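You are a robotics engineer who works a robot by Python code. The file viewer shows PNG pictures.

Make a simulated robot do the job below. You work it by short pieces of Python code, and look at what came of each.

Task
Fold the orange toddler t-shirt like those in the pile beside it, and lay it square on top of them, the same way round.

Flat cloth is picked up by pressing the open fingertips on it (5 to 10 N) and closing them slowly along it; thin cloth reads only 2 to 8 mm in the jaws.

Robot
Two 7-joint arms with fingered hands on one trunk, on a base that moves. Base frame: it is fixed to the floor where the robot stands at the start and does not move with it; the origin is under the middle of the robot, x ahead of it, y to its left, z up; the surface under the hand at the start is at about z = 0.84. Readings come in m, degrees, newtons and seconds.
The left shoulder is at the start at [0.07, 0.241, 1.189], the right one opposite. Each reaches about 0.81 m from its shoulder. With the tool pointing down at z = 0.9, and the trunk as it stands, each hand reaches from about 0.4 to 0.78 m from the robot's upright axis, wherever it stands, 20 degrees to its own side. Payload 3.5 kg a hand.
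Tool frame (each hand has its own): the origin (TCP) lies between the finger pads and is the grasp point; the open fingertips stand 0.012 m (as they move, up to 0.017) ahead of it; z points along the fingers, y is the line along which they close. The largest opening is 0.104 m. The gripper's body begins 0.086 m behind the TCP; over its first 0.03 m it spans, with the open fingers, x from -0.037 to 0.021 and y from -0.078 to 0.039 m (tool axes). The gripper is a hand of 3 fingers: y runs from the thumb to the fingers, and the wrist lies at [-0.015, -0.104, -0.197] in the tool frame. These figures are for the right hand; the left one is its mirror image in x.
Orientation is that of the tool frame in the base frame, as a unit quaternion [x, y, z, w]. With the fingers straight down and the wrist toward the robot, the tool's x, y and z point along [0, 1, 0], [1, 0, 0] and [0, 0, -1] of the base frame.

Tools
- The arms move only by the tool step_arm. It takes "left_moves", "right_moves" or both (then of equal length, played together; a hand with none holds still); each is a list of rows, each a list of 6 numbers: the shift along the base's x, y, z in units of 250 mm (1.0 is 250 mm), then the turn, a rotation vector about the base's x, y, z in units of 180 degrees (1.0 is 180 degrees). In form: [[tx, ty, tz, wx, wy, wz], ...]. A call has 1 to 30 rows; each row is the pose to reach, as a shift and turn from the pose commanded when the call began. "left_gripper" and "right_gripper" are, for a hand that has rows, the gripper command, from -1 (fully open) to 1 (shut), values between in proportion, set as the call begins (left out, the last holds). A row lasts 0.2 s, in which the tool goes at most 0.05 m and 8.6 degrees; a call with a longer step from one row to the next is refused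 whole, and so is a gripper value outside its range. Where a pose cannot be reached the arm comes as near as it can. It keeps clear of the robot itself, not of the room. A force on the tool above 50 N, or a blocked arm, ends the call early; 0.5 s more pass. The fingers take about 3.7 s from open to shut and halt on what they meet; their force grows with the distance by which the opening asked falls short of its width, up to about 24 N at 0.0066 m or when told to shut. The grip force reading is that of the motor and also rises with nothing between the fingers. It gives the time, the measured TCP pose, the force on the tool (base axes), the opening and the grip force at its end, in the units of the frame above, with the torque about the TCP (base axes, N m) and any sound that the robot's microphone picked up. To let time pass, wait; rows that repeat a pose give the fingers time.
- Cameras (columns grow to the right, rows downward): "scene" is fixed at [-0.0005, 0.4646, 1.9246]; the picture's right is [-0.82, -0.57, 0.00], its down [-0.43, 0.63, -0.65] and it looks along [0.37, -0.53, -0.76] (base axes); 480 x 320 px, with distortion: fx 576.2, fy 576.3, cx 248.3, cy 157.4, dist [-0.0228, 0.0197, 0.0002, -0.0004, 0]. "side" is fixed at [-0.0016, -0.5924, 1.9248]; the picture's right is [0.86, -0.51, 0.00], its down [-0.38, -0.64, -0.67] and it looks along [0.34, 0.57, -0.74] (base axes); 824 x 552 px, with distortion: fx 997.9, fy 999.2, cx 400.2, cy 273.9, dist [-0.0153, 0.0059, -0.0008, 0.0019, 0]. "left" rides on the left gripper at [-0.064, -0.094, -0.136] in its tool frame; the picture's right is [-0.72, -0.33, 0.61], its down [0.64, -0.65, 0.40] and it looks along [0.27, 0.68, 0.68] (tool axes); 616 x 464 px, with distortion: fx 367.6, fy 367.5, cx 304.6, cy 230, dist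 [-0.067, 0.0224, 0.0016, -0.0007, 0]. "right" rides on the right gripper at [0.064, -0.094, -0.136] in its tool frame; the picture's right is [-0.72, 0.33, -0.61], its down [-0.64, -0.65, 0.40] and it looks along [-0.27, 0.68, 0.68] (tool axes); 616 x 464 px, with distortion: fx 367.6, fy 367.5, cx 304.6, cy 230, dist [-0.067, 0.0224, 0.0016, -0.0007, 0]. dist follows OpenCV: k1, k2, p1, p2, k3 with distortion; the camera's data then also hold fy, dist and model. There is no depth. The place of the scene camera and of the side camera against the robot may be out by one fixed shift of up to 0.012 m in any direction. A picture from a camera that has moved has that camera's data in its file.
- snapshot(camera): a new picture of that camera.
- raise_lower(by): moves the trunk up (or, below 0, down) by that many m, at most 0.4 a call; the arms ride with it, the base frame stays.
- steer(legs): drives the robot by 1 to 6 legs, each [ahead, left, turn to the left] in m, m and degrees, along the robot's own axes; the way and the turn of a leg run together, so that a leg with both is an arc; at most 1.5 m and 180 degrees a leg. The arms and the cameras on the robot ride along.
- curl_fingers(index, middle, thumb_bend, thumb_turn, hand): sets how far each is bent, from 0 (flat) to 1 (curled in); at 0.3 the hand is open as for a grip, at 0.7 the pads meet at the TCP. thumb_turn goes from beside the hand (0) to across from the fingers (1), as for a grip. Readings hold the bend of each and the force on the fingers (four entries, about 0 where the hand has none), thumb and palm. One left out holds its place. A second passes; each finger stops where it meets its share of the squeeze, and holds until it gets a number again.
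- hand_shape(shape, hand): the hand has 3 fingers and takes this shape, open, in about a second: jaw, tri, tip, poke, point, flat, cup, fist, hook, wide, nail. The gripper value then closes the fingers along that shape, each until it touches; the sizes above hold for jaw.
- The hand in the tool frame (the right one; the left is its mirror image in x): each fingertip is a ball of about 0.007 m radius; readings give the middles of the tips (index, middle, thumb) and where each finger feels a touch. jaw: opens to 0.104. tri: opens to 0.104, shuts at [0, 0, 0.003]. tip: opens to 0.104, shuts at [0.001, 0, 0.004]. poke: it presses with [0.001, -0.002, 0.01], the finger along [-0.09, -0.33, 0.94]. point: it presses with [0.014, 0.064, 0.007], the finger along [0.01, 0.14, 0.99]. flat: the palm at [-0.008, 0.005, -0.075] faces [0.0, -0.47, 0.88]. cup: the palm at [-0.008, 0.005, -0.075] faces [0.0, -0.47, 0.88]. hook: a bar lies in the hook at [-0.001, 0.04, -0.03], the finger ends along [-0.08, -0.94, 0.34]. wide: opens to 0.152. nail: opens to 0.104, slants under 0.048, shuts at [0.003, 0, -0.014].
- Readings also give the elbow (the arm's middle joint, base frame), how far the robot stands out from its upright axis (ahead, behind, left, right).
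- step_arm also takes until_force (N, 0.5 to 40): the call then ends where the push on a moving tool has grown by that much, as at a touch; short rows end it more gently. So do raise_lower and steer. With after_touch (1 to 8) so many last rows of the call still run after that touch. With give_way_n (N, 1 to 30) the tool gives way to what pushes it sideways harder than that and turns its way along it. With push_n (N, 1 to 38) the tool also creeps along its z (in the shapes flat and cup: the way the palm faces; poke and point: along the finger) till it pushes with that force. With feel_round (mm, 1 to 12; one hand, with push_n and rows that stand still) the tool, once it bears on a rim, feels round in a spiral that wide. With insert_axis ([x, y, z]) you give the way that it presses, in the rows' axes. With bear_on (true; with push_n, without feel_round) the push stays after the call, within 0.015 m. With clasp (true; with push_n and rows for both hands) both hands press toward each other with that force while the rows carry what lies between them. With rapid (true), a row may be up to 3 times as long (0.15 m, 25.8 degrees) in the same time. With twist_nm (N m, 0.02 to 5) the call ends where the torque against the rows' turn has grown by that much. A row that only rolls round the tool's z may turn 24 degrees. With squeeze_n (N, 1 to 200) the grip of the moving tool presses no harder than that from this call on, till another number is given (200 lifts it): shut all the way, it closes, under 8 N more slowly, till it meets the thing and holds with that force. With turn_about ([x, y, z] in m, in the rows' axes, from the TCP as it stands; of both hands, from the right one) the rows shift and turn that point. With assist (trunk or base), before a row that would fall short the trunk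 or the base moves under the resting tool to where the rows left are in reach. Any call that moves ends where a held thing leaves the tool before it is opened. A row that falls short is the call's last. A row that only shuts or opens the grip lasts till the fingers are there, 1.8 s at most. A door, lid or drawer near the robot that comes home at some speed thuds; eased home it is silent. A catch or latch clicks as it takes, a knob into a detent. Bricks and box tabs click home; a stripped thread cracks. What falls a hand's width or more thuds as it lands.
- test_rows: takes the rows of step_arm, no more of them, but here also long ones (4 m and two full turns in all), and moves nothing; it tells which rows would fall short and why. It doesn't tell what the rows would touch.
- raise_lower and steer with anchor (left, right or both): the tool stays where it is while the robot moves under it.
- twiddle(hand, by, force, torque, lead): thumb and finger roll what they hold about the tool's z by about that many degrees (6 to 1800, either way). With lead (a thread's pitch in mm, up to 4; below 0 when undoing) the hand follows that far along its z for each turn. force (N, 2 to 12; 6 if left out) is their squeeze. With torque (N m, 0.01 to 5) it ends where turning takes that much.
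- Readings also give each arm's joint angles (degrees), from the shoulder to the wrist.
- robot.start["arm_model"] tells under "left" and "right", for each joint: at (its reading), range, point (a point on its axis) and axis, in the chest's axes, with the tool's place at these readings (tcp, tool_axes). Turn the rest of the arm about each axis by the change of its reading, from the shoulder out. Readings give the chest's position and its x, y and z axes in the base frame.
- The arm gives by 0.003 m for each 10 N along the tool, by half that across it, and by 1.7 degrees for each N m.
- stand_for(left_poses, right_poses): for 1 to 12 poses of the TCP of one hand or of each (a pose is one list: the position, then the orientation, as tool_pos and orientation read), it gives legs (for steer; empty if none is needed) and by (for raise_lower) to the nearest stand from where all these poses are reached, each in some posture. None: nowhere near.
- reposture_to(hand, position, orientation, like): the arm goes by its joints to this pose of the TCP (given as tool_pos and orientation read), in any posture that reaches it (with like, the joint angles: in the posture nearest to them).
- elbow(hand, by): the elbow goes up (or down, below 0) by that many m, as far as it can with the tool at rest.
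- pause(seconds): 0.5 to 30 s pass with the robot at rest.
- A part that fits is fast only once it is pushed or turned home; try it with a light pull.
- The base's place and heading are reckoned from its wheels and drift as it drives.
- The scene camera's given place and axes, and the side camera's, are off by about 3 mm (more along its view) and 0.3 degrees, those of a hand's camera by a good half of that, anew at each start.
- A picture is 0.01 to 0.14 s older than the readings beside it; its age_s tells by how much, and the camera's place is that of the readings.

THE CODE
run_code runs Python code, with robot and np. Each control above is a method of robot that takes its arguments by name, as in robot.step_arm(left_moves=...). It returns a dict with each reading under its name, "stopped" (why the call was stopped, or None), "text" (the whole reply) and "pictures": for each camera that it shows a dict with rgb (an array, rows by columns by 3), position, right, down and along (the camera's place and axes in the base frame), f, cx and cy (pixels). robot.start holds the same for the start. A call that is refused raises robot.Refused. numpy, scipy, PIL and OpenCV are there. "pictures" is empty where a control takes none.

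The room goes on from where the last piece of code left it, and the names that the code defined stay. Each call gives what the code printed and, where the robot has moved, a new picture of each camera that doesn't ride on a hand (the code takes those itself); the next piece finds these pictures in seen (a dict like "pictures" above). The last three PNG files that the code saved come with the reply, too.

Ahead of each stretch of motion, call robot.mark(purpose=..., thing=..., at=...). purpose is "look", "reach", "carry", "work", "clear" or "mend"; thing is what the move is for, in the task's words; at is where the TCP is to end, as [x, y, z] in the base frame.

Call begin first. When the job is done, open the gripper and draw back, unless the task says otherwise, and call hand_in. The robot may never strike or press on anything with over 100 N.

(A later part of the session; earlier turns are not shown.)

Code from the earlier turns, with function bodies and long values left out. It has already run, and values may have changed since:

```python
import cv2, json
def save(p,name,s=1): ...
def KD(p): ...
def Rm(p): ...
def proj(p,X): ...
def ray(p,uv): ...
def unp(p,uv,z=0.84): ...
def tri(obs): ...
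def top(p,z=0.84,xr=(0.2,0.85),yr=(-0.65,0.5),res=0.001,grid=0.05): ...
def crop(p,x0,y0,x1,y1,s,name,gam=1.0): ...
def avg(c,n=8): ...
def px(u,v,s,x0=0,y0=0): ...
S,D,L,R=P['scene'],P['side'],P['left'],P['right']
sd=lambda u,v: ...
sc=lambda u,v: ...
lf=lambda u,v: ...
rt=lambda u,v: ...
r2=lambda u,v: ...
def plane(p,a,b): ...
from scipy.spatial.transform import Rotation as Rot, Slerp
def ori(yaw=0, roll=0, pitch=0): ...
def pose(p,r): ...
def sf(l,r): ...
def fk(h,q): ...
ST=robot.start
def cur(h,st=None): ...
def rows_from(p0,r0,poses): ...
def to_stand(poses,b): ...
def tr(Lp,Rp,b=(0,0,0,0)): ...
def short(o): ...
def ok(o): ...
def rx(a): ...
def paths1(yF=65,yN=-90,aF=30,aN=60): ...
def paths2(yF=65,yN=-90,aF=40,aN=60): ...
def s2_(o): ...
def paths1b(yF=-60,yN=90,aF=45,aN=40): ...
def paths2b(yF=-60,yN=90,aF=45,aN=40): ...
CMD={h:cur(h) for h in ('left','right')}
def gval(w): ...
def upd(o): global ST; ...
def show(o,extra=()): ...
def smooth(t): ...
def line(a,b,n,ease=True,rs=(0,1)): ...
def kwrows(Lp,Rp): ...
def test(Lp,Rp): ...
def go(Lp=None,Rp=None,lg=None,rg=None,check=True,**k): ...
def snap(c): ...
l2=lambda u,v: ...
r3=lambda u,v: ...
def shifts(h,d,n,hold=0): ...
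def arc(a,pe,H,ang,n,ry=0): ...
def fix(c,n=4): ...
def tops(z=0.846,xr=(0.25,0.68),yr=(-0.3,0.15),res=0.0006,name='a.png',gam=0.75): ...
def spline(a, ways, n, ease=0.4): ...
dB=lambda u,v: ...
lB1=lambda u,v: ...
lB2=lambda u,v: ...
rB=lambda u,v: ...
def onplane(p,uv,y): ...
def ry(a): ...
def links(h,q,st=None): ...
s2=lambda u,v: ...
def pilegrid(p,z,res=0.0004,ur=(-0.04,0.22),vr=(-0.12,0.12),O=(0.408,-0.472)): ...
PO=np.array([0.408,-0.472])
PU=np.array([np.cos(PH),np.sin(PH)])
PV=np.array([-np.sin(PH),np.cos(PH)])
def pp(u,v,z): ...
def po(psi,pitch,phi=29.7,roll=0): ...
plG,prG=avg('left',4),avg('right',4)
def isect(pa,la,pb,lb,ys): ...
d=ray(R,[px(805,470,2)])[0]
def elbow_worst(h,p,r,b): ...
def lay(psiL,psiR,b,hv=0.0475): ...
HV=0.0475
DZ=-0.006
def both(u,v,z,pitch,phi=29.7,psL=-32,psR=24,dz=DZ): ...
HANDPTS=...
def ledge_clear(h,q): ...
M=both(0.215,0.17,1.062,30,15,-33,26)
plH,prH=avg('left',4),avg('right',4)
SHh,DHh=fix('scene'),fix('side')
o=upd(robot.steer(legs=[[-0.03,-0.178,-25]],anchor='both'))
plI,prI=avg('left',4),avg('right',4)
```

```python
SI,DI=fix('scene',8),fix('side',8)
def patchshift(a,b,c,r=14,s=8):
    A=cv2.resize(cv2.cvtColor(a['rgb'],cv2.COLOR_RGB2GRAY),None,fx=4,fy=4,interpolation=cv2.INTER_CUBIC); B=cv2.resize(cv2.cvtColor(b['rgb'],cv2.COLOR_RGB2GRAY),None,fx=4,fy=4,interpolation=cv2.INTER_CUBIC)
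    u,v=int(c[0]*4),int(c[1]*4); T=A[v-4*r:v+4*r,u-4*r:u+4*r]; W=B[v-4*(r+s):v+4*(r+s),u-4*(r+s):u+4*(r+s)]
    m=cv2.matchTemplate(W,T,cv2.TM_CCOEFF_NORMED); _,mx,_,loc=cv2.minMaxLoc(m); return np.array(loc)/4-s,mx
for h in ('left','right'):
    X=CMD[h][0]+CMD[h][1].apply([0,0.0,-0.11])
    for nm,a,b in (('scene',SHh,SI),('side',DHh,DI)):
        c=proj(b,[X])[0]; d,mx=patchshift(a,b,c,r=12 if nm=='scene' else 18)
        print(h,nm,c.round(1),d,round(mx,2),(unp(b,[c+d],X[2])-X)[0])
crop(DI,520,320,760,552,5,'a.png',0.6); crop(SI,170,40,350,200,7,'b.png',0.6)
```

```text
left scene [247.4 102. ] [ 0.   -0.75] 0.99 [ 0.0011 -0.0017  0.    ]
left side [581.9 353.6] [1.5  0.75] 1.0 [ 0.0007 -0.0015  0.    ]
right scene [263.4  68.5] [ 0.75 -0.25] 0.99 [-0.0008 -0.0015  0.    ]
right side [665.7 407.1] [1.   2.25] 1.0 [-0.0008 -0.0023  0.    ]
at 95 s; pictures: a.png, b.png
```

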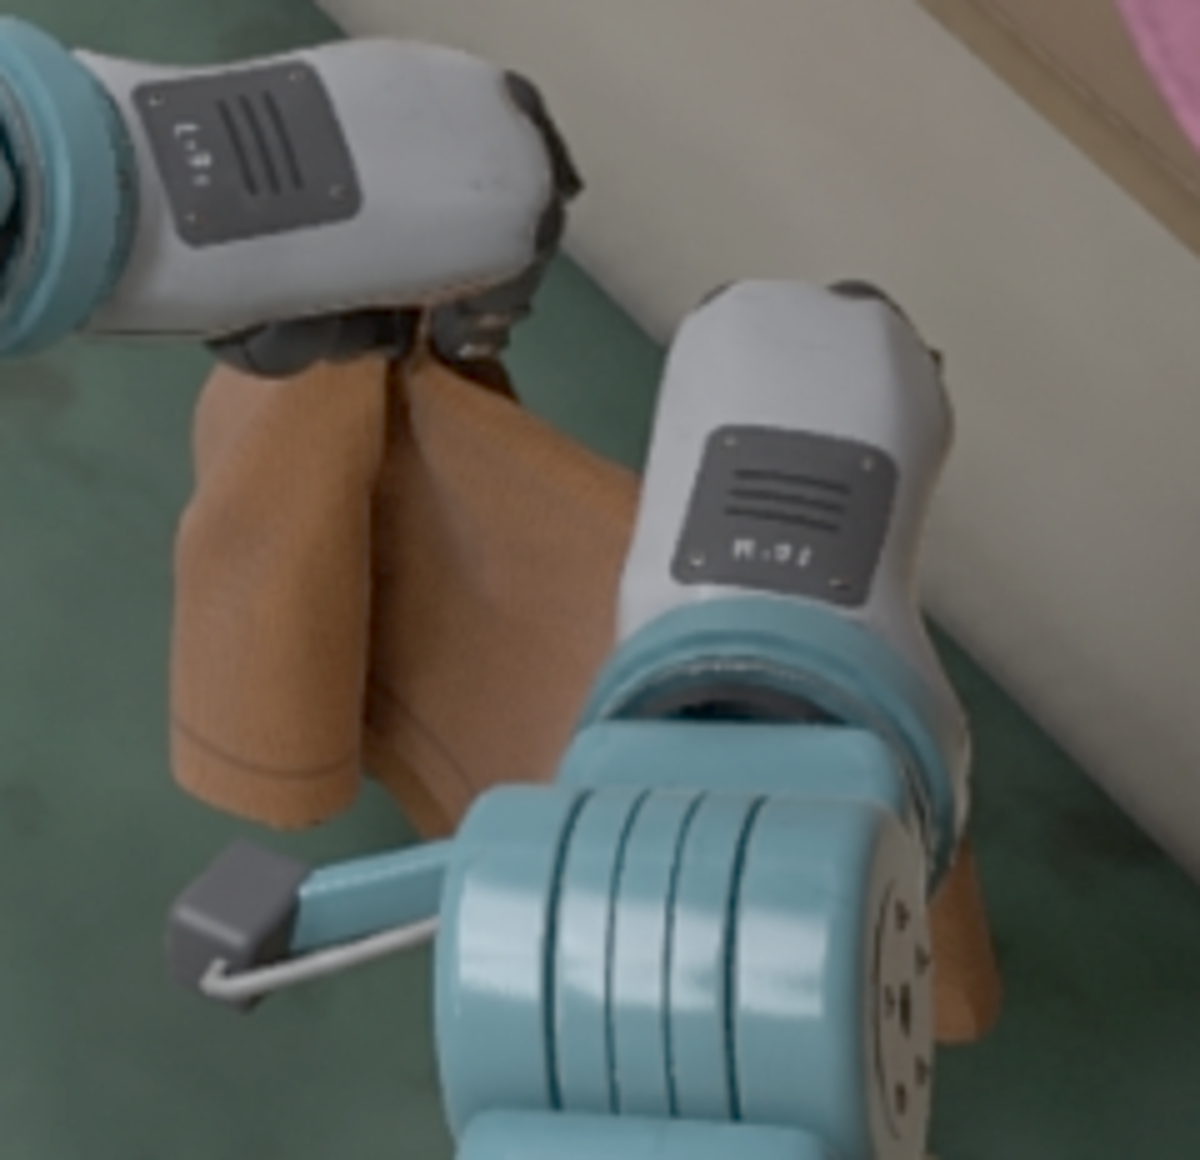

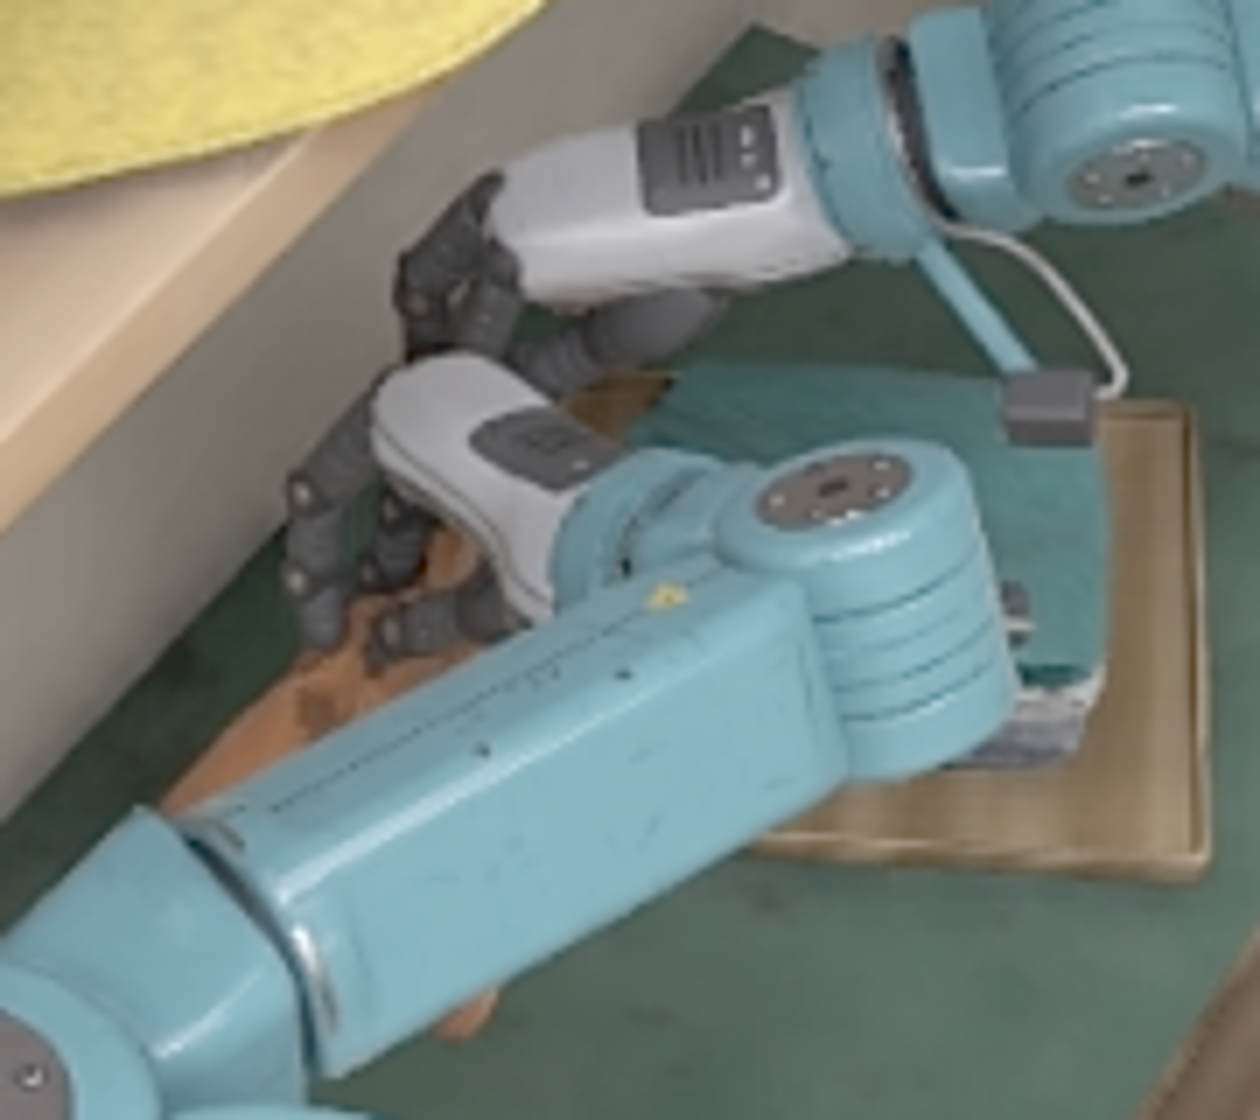

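```python
V0=0.004
W=[both(0.215,0.09,1.06,50,25,-37,25),both(0.213,V0,1.053,60,29.7,-38,24)]
Lp=spline(CMD['left'],[w[0] for w in W],14); Rp=spline(CMD['right'],[w[1] for w in W],14)
print([round(ledge_clear('right',q),3) for q in Rp],[round(ledge_clear('left',q),3) for q in Lp])
robot.mark(purpose='carry',thing='orange t-shirt',at=list(Rp[-1][0]))
o=go(Lp,Rp); show(o); print(o['left_elbow'],o['right_elbow'])
plJ,prJ=avg('left',4),avg('right',4); SJ=fix('scene',8)
save(np.hstack([plJ['rgb'],prJ['rgb']]),'a.png'); crop(SJ,190,20,370,180,7,'b.png',0.6)
```

```text
[0.034, 0.032, 0.03, 0.027, 0.025, 0.022, 0.019, 0.014, 0.01, 0.007, 0.007, 0.009, 0.011, 0.012] [0.057, 0.057, 0.057, 0.057, 0.057, 0.056, 0.055, 0.052, 0.049, 0.046, 0.044, 0.042, 0.04, 0.038]
right hand would fall short: row 13, 14 (row 13: the arm is stretched; short by 0.004 m and 0.0 degrees; the last pose is in reach with the trunk moved by -0.15 m; with assist the robot looks for a place from which the rows are in reach)
left fingertips at the last pose, as now bent (base frame): [[0.574, -0.327, 1.043], [0.569, -0.311, 1.052], [0.565, -0.316, 1.04]]
right fingertips at the last pose, as now bent (base frame): [[0.616, -0.395, 1.052], [0.627, -0.409, 1.057], [0.617, -0.406, 1.046]]
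Traceback (most recent call last):
  File "code48", line 7, in <module>
    o=go(Lp,Rp); show(o); print(o['left_elbow'],o['right_elbow'])
  File "code11", line 30, in go
    if not ok(o): print(o['text']); raise RuntimeError('short')
                                    ^^^^^^^^^^^^^^^^^^^^^^^^^^^
RuntimeError: short
at 95 s; pictures: scene, side
```

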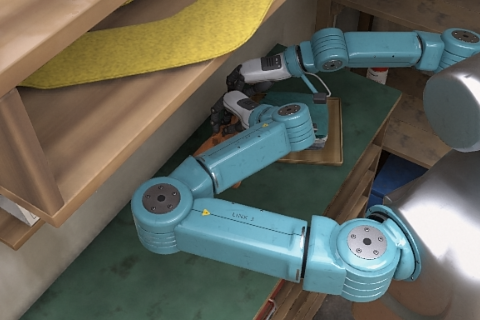

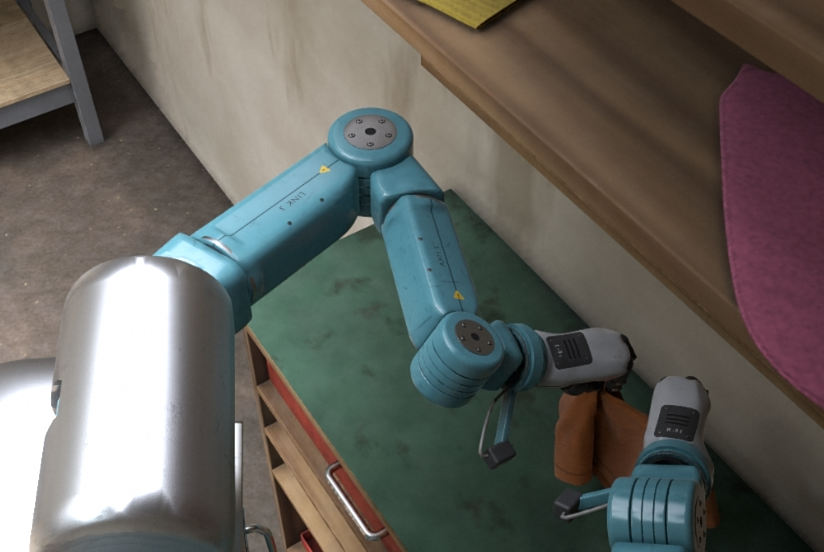

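```python
W=[both(0.213,0.095,1.057,53,24,-37,21),both(0.209,V0,1.053,60,29.7,-38,16)]
Lp=spline(CMD['left'],[w[0] for w in W],14); Rp=spline(CMD['right'],[w[1] for w in W],14)
print([round(ledge_clear('right',q),3) for q in Rp])
W2=[both(0.13,V0,1.0,52,29.7,-39,18),both(0.05,V0,0.96,42,29.7,-40,20),both(0.0,V0,0.925,35,29.7,-40,22),both(-0.035,V0,0.925,30,29.7,-40,22)]
print(s2_(test(Lp+[w[0] for w in W2],Rp+[w[1] for w in W2])))
robot.mark(purpose='carry',thing='orange t-shirt',at=list(Rp[-1][0]))
o=go(Lp,Rp); show(o); print(o['left_elbow'],o['right_elbow'])
plJ,prJ=avg('left',4),avg('right',4); SJ=fix('scene',8)
save(np.hstack([plJ['rgb'],prJ['rgb']]),'a.png'); crop(SJ,190,20,370,180,7,'b.png',0.6)
```

```text
[0.035, 0.034, 0.033, 0.032, 0.03, 0.029, 0.027, 0.021, 0.016, 0.013, 0.011, 0.011, 0.012, 0.013]
['l:ok', 'r:ok']
t 98.2 stopped None
left [0.5646, -0.3237, 1.0472] F [3.1, 0.2, 1.2] open 0.0 gf 23.8 ff [0.1, 0.0, 0.0, 0.1, 0.1, 0.1] tips [[-0.0062, 0.0025, 0.0035], [0.0108, 0.0005, 0.003], [0.0007, -0.0083, 0.0039]]
right [0.6106, -0.4066, 1.0523] F [-0.3, 0.3, 0.7] open 0.0 gf 24.1 ff [0.1, 0.0, 0.0, 0.1, 0.0, 0.0] tips [[0.0059, 0.0047, 0.0046], [-0.0113, 0.003, 0.0048], [0.0002, -0.0052, 0.0039]]
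[0.375, -0.093, 1.163] [0.175, -0.507, 1.139]
at 99 s; pictures: scene, side, a.png, b.png
```

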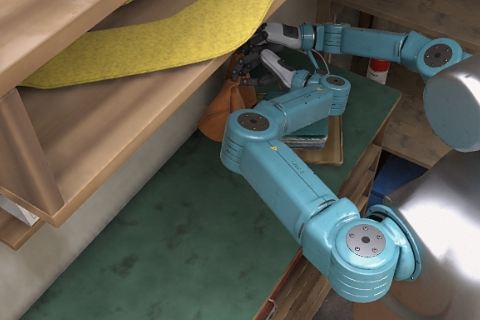

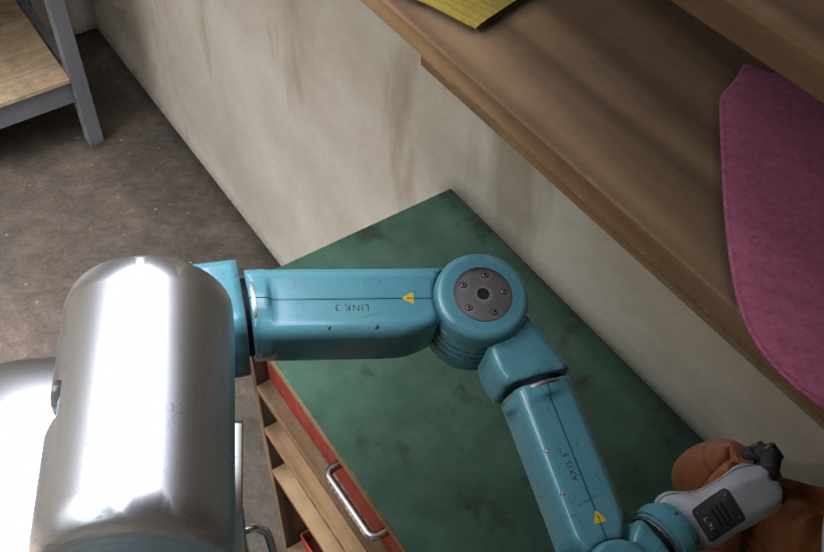

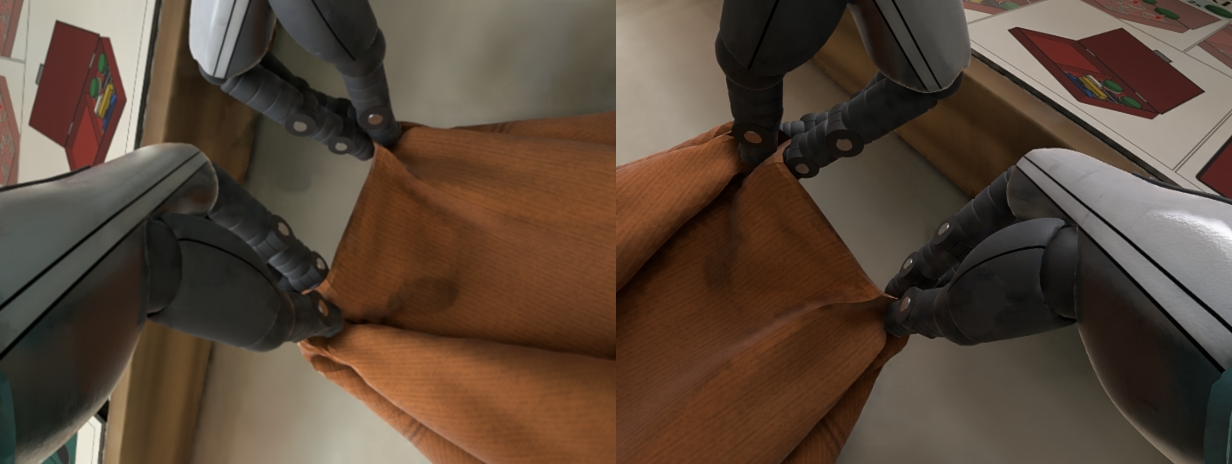

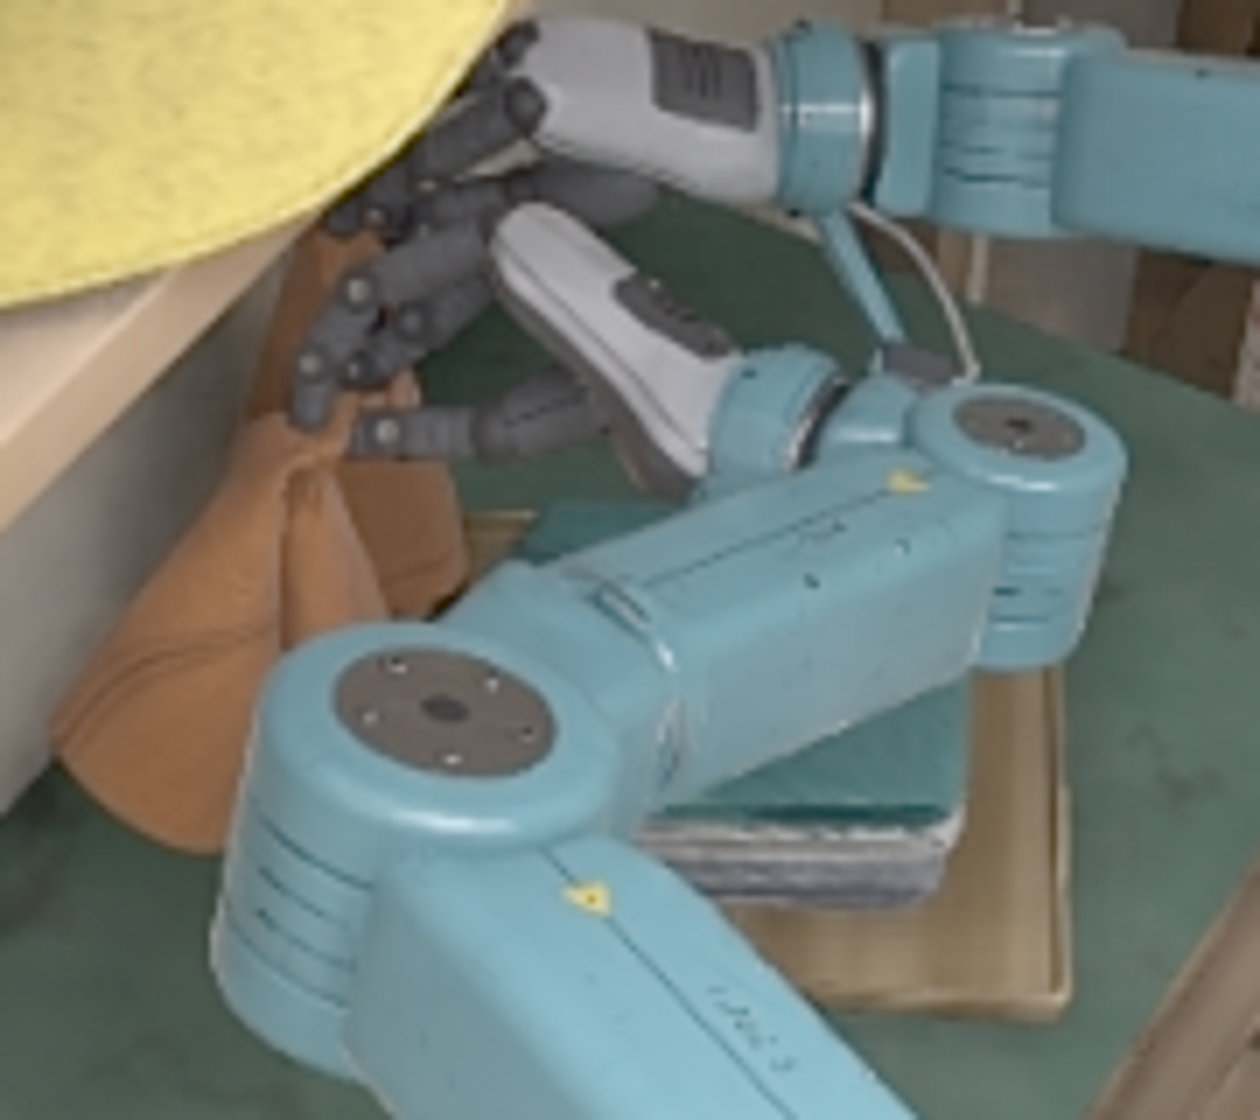

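```python
W=[both(0.172,V0,1.032,57,29.7,-38,17),both(0.12,V0,1.012,53,29.7,-38,19),both(0.07,V0,0.975,48,29.7,-38,21),both(0.035,V0,0.942,43,29.7,-38,23)]
Lp=spline(CMD['left'],[w[0] for w in W],16); Rp=spline(CMD['right'],[w[1] for w in W],16)
print(min(ledge_clear('right',q) for q in Rp))
robot.mark(purpose='carry',thing='orange t-shirt',at=list(pp(0.002,V0-HV,0.922)))
o=go(Lp,Rp); show(o); print(o['left_elbow'],o['right_elbow'])
plK,prK=avg('left',4),avg('right',4); SK=fix('scene',8)
save(plK,'a.png',2); save(prK,'c.png',2); crop(SK,210,40,370,180,8,'b.png',0.6)
```

```text
0.01751573751675628
t 102.6 stopped None
left [0.4134, -0.41, 0.9364] F [2.1, -0.4, 2.4] open 0.0 gf 23.6 ff [0.0, 0.0, 0.0, 0.1, 0.1, 0.0] tips [[-0.0078, 0.0039, 0.004], [0.0111, 0.0014, 0.0041], [0.0007, -0.0083, 0.0039]]
right [0.4597, -0.4928, 0.9417] F [0.5, 1.2, 0.6] open 0.0 gf 23.4 ff [0.0, 0.1, 0.0, 0.0, 0.1, 0.0] tips [[0.0059, 0.0047, 0.0046], [-0.0115, 0.0031, 0.0048], [0.0002, -0.0052, 0.0039]]
[0.302, -0.187, 1.118] [0.077, -0.65, 1.175]
at 103 s; pictures: scene, side, a.png, c.png, b.png
```

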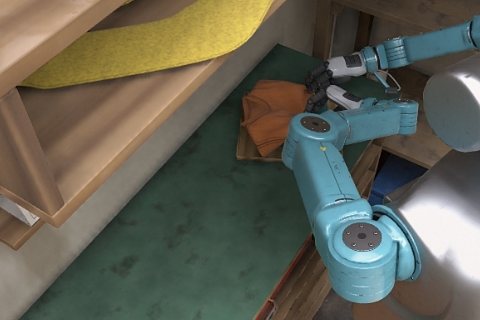

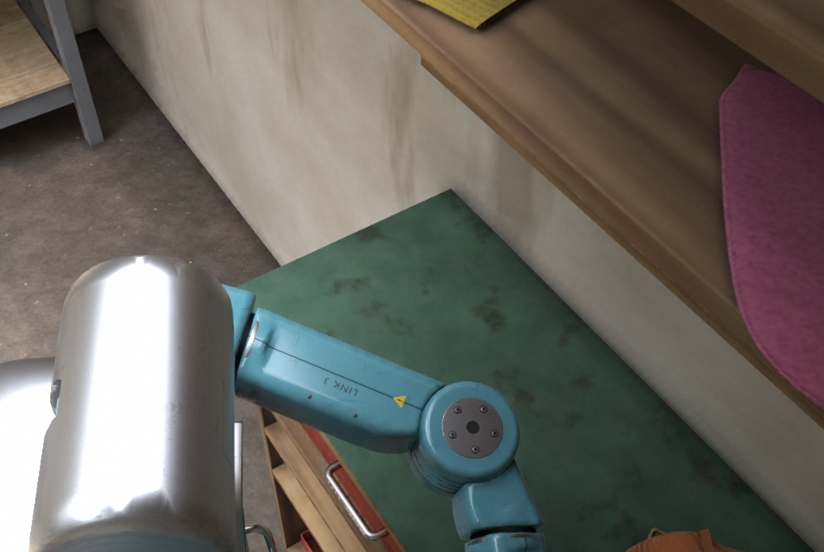

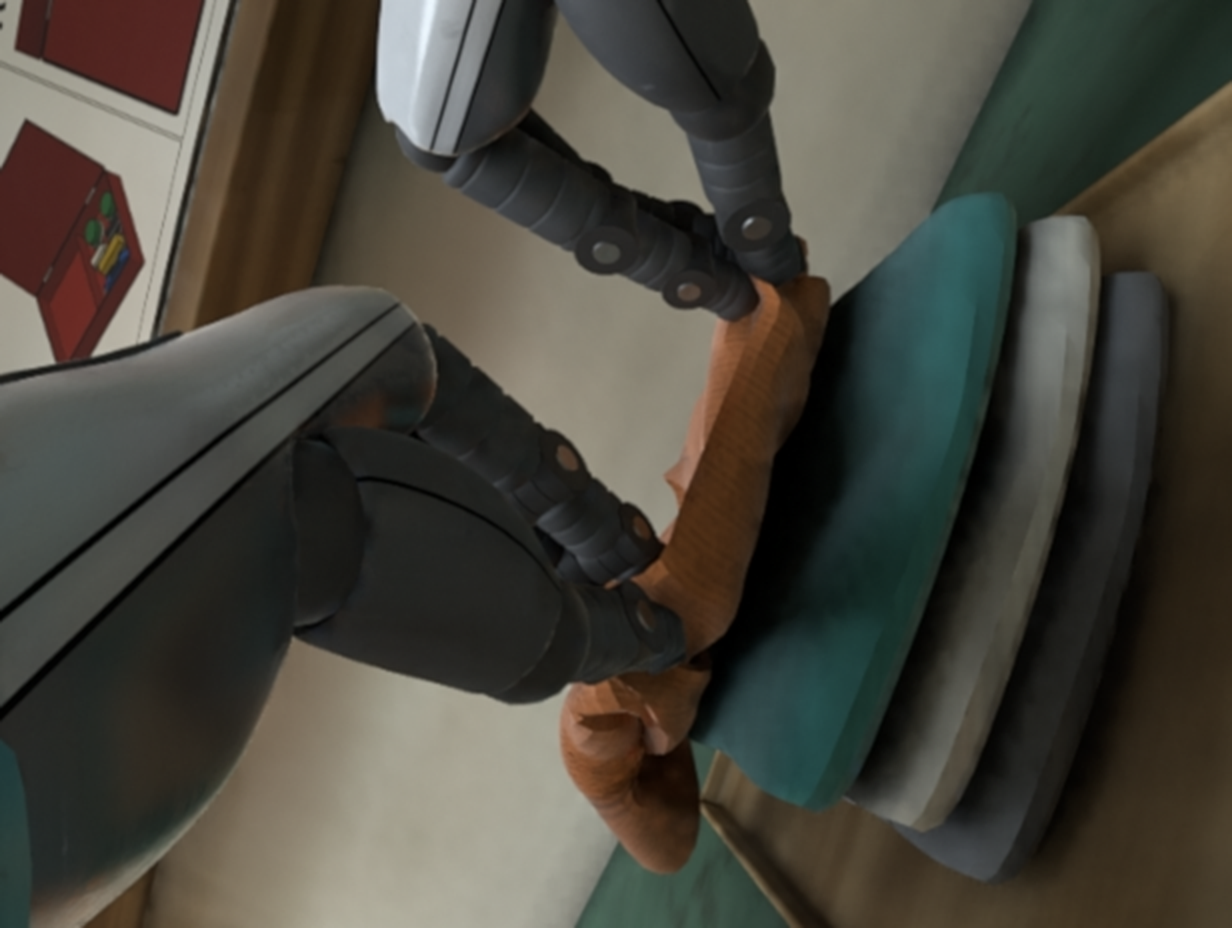

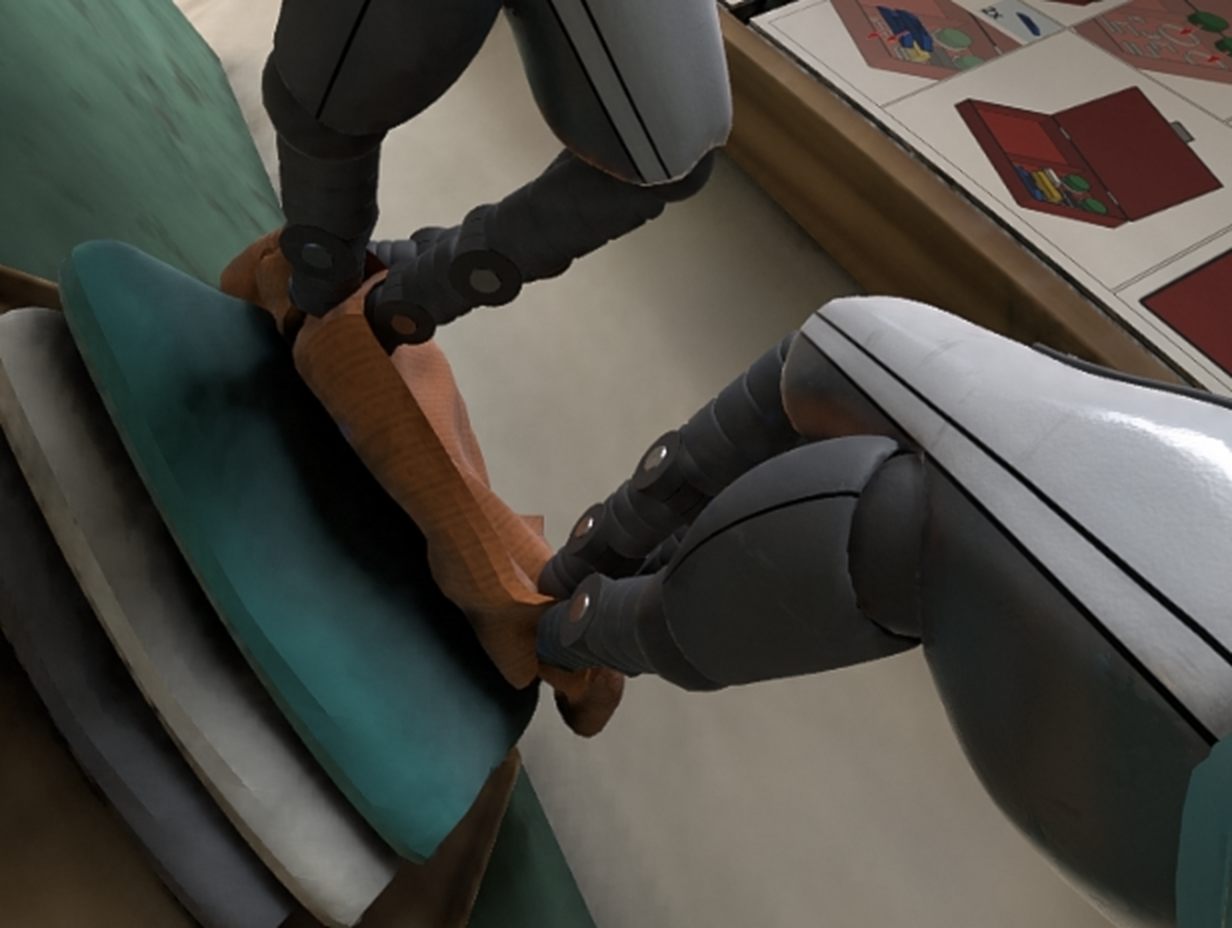

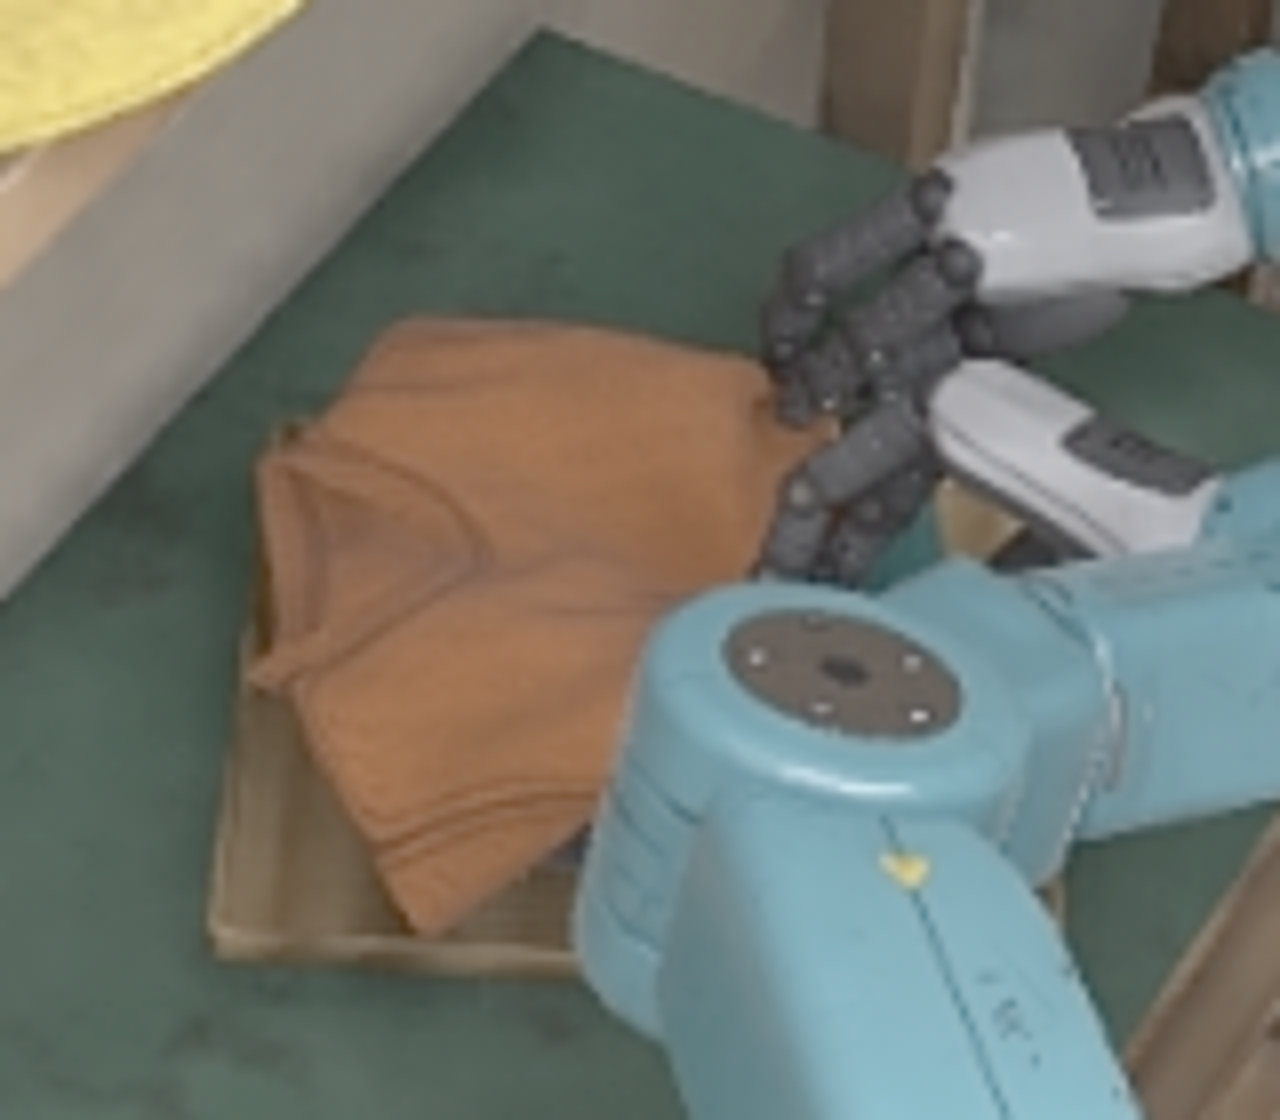

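```python
def toP(X): 
    d=np.array(X)[:2]-PO; return np.round([d@PU,d@PV,X[2]],4)
for k,o in {'teal NL':[(plK,px(815,808,2)),(prK,px(80,245,2))],'teal NR':[(plK,px(1005,197,2)),(prK,px(422,860,2))],'white NL':[(plK,px(925,828,2)),(prK,px(8,312,2))]}.items():
    X,e=tri(o); print(k,toP(X),e)
print('before',toP([0.3703,-0.4177,0.8986]),toP([0.4384,-0.5228,0.9054]))
def pg(p,z,res=0.0004,ur=(-0.06,0.24),vr=(-0.15,0.15)):
    us=np.arange(ur[1],ur[0],-res); vs=np.arange(vr[1],vr[0],-res); V,U=np.meshgrid(vs,us)
    X=PO[0]+U*PU[0]+V*PV[0]; Y=PO[1]+U*PU[1]+V*PV[1]
    uv=proj(p,np.c_[X.ravel(),Y.ravel(),np.full(X.size,z)]).astype(np.float32)
    im=np.ascontiguousarray(cv2.remap(p['rgb'],uv[:,0].reshape(X.shape),uv[:,1].reshape(X.shape),cv2.INTER_CUBIC))
    im=(255*(im/255.)**0.7).astype(np.uint8); ov=im.copy()
    for u in np.arange(-0.04,ur[1],0.02):
        r=int(round((ur[1]-u)/res)); cv2.line(ov,(0,r),(im.shape[1],r),(255,255,255),1)
    for v in np.arange(-0.14,0.15,0.02):
        c=int(round((vr[1]-v)/res)); cv2.line(ov,(c,0),(c,im.shape[0]),(255,255,255),1)
    im=cv2.addWeighted(ov,0.15,im,0.85,0)
    for u in np.arange(-0.04,ur[1],0.02): cv2.putText(im,'%.2f'%u,(0,int(round((ur[1]-u)/res))),0,0.4,(255,255,0),1)
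    for v in np.arange(-0.14,0.15,0.02): cv2.putText(im,'%.2f'%v,(int(round((vr[1]-v)/res))-15,12),0,0.4,(255,255,0),1)
    out=np.array([(-0.005,0.070),(0.148,0.075),(0.167,0.048),(0.158,0.005),(0.167,-0.037),(0.146,-0.070),(0.08,-0.072),(-0.002,-0.065),(-0.007,0)])
    cv2.polylines(im,[np.c_[(vr[1]-out[:,1])/res,(ur[1]-out[:,0])/res].round().astype(np.int32)],True,(0,255,255),1)
    return im
save(pg(SK,0.915),'a.png')
```

```text
teal NL [0.0019 0.0758 0.8962] [np.float64(0.0016875106464114228), np.float64(0.0016875106464114254)]
teal NR [ 0.0023 -0.0654  0.8926] [np.float64(0.00028906969468478635), np.float64(0.00028906969468458024)]
white NL [0.0002 0.0717 0.8763] [np.float64(0.002523133898508166), np.float64(0.0025231338985080634)]
before [-0.0058  0.0658  0.8986] [ 0.0012 -0.0592  0.9054]
at 103 s; pictures: a.png
```

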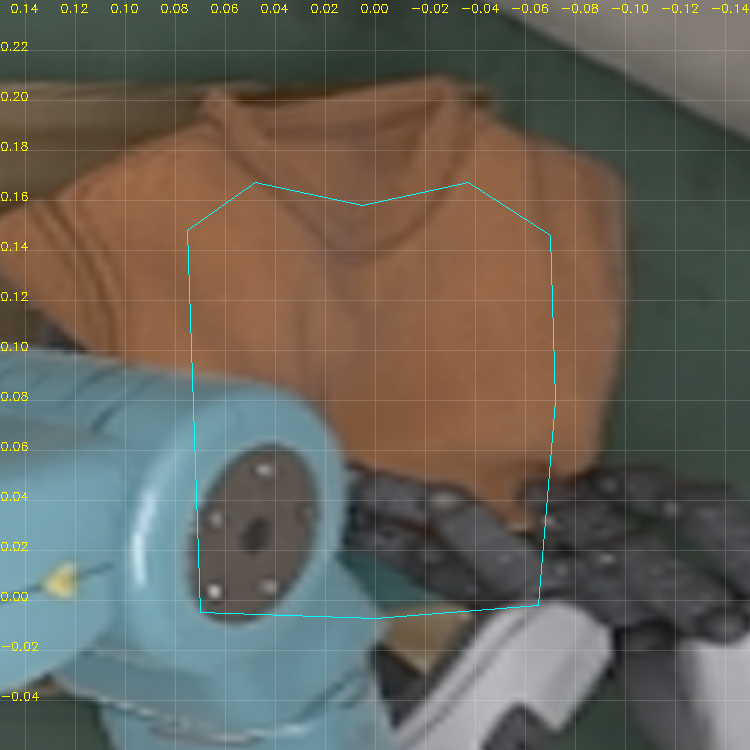

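```python
V1=0.001
W=[both(0.018,V1+0.001,0.928,42,29.7,-37,24,dz=-0.003),both(0.004,V1,0.920,40,29.7,-36,25,dz=0.0)]
W[-1]=((W[-1][0][0]+np.r_[0.003*PU,0],W[-1][0][1]),W[-1][1])
Lp=spline(CMD['left'],[w[0] for w in W],6); Rp=spline(CMD['right'],[w[1] for w in W],6)
o=go(Lp,Rp); show(o); print(o['left_elbow'],o['right_elbow'])
plL,prL=avg('left',4),avg('right',4); SL=fix('scene',8)
save(plL,'a.png',2); save(prL,'c.png',2); save(pg(SL,0.92),'b.png')
```

```text
t 104.3 stopped None
left [0.3901, -0.4263, 0.9203] F [2.5, -0.1, 3.7] open 0.0 gf 18.5 ff [0.0, 0.0, 0.1, 0.0, 0.4, 0.0] tips [[-0.0078, 0.0039, 0.004], [0.0111, 0.0014, 0.0041], [0.0007, -0.0083, 0.0039]]
right [0.4346, -0.5102, 0.9203] F [0.3, 1.1, 0.6] open 0.0 gf 20.9 ff [0.0, 0.0, 0.1, 0.0, 0.1, 0.0] tips [[0.0059, 0.0047, 0.0046], [-0.0115, 0.0031, 0.0048], [0.0002, -0.0052, 0.0039]]
[0.281, -0.2, 1.1] [0.062, -0.661, 1.17]
at 105 s; pictures: scene, side, a.png, c.png, b.png
```

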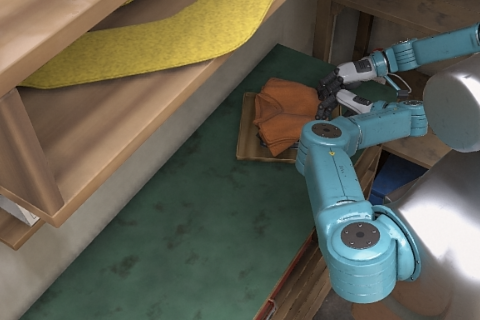

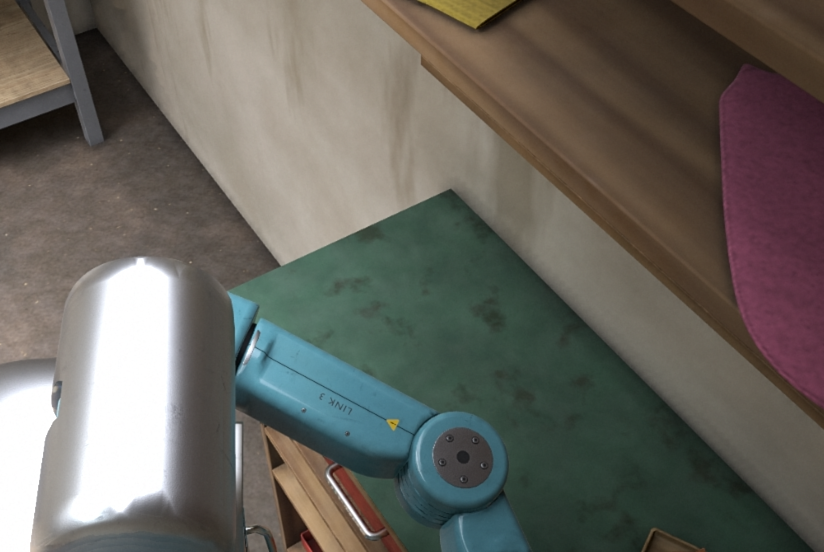

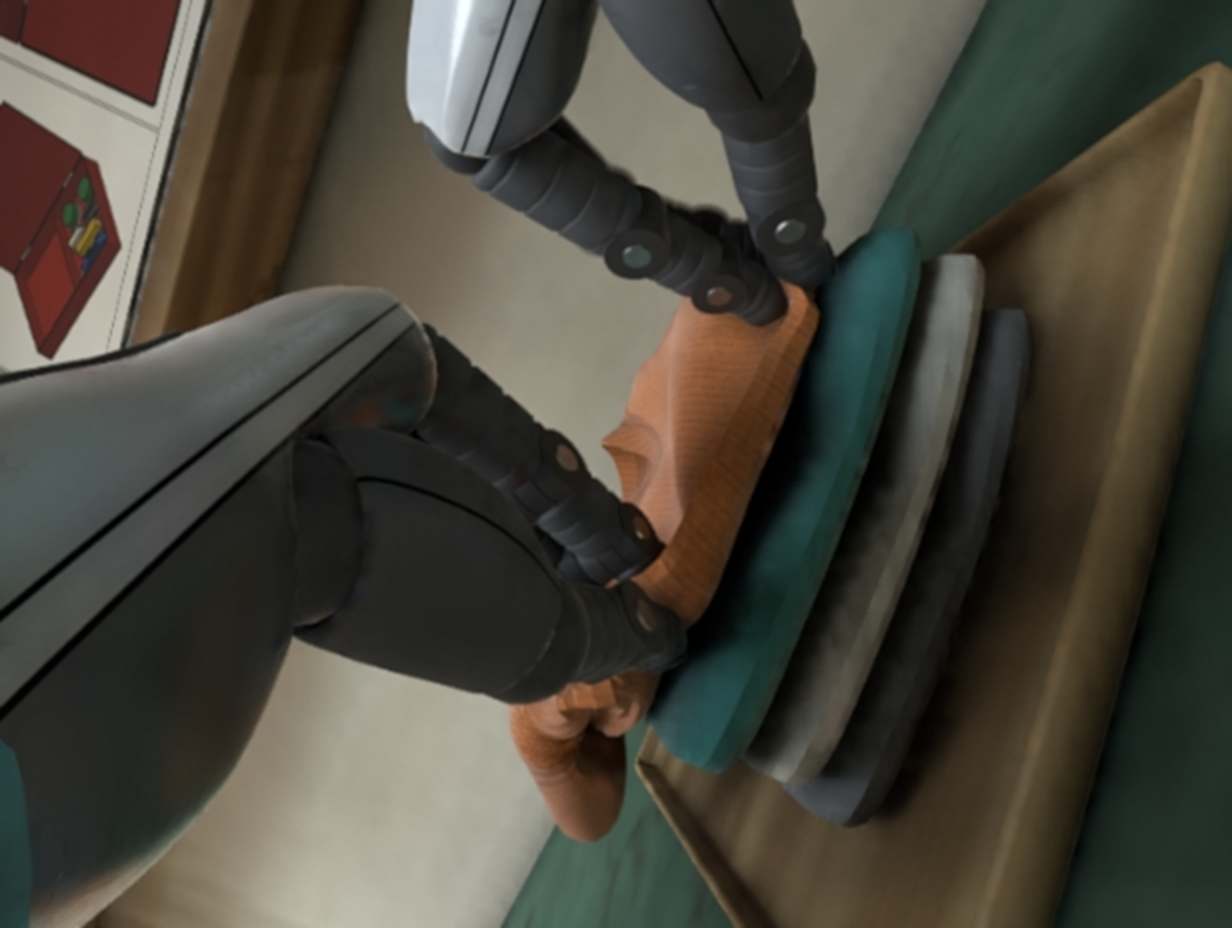

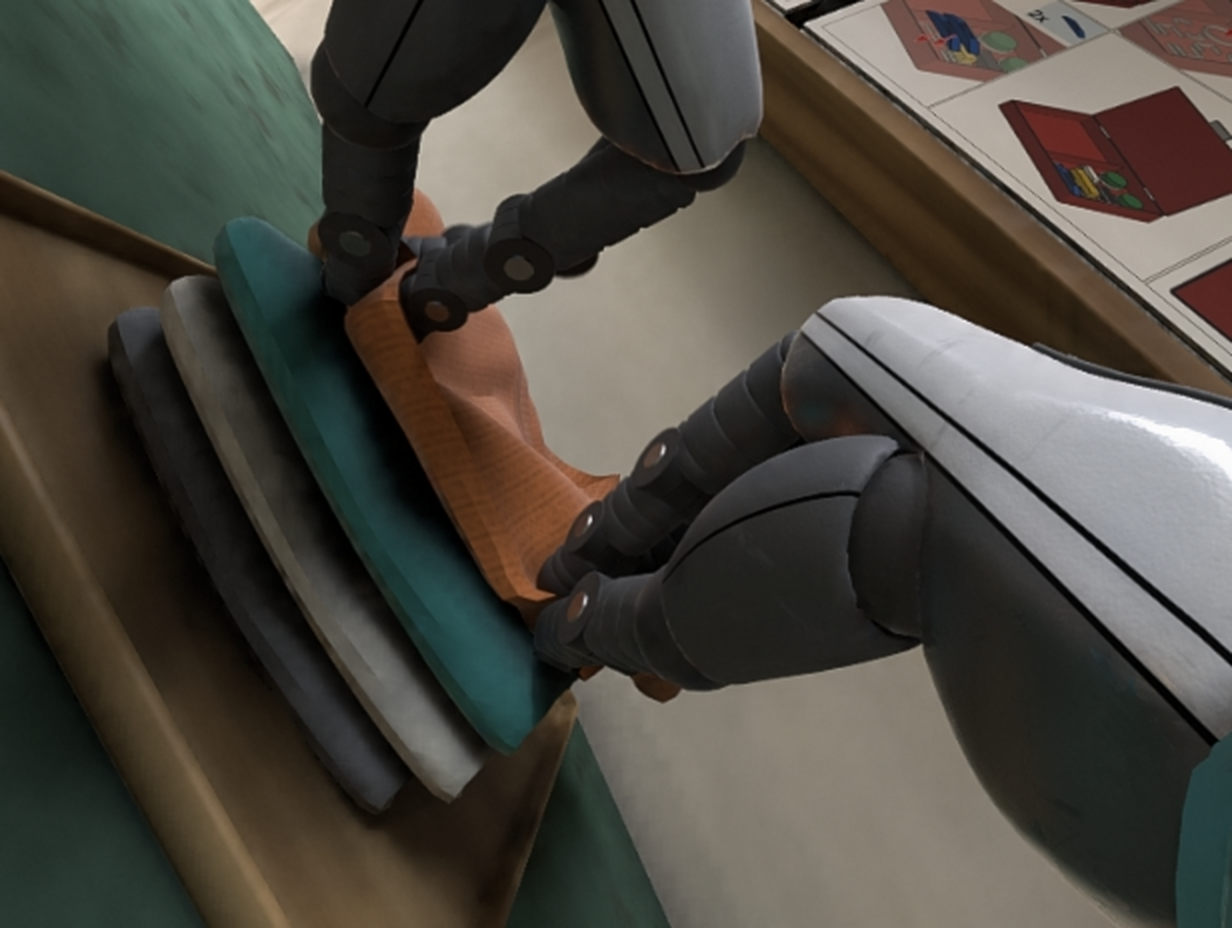

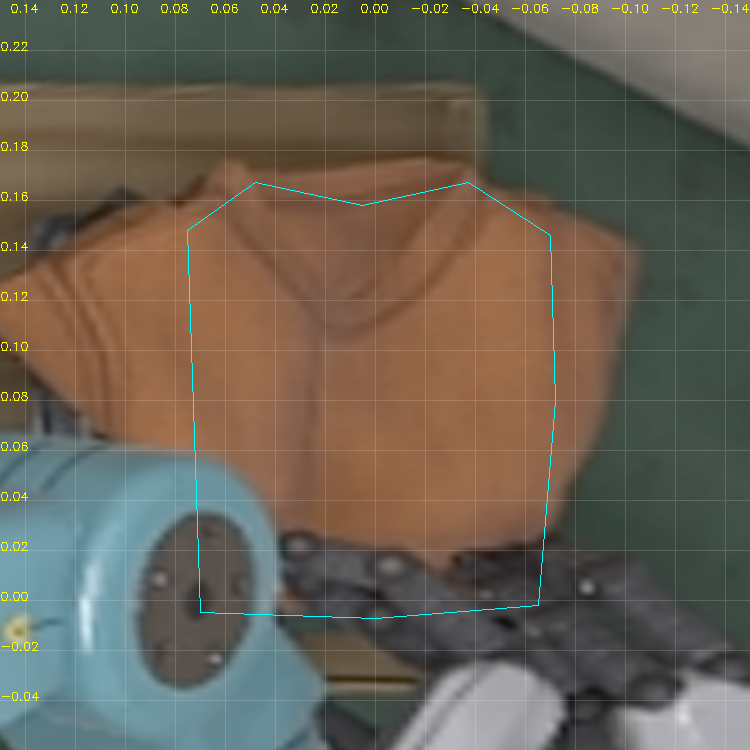

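```python
import inspect
S=fix('scene',6); l=avg('left',3); r=avg('right',3)
crop(S,250,40,480,240,4,'s.png',0.8)
save(l,'l.png',1.5); save(r,'r.png',1.5)
print(proj(S,[pp(0,0,0.92),pp(0.17,0,0.92)]))
o=robot.pause(seconds=0.5) if False else None
show(ST)
print(ST['text'])
```

```text
[[325.9606 108.5669]
 [256.7054 104.5125]]
t 104.3 stopped None
left [0.3901, -0.4263, 0.9203] F [2.5, -0.1, 3.7] open 0.0 gf 18.5 ff [0.0, 0.0, 0.1, 0.0, 0.4, 0.0] tips [[-0.0078, 0.0039, 0.004], [0.0111, 0.0014, 0.0041], [0.0007, -0.0083, 0.0039]]
right [0.4346, -0.5102, 0.9203] F [0.3, 1.1, 0.6] open 0.0 gf 20.9 ff [0.0, 0.0, 0.1, 0.0, 0.1, 0.0] tips [[0.0059, 0.0047, 0.0046], [-0.0115, 0.0031, 0.0048], [0.0002, -0.0052, 0.0039]]
clock: 104.3
left_tool_pos: [0.3901, -0.4263, 0.9203]
left_orientation: [0.701, 0.626, 0.335, 0.072]
left_contact_force: [2.5, -0.1, 3.7]
left_moment: [-0.03, 0.42, 0.01]
left_opening: 0.0
left_gripper_force: 18.5
left_shape: jaw
left_bend: [0.69, 0.71, 0.7, 1.0]
left_finger forces: [0.0, 0.0, 0.1, 0.0, 0.4, 0.0]
left_fingertips: [[-0.0078, 0.0039, 0.004], [0.0111, 0.0014, 0.0041], [0.0007, -0.0083, 0.0039]]
left_touch: [-, -, [-0.0026, -0.0116, 0.0128]]
left_joint angles: [80.9, -19.0, -105.5, 67.2, 16.3, -115.1, 93.0]
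left_elbow: [0.281, -0.2, 1.1]
right_tool_pos: [0.4346, -0.5102, 0.9203]
right_orientation: [0.285, 0.895, 0.252, 0.232]
right_contact_force: [0.3, 1.1, 0.6]
right_moment: [-0.03, 0.07, 0.02]
right_opening: 0.0
right_gripper_force: 20.9
right_shape: jaw
right_bend: [0.69, 0.71, 0.7, 1.0]
right_finger forces: [0.0, 0.0, 0.1, 0.0, 0.1, 0.0]
right_fingertips: [[0.0059, 0.0047, 0.0046], [-0.0115, 0.0031, 0.0048], [0.0002, -0.0052, 0.0039]]
right_joint angles: [97.6, 35.1, -126.9, 72.3, 34.5, 38.7, 35.4]
right_elbow: [0.062, -0.661, 1.17]
left joints allow a turn about the tool's z of: [150.0, 0.0]
right joints allow a turn about the tool's z of: [30.0, -240.0]
trunk travel left (down, up): [-0.286, 0.468]
robot x, y, heading: [-0.0665, -0.1618, -25.2]
stands out: [0.63, 0.24, 0.31, 0.47]
chest position: [-0.0229, -0.1846, 1.1917]
chest axes: [[0.8956, -0.4225, -0.139], [0.4267, 0.9044, 0.0], [0.1257, -0.0593, 0.9903]]
at 106 s; pictures: s.png, l.png, r.png
```

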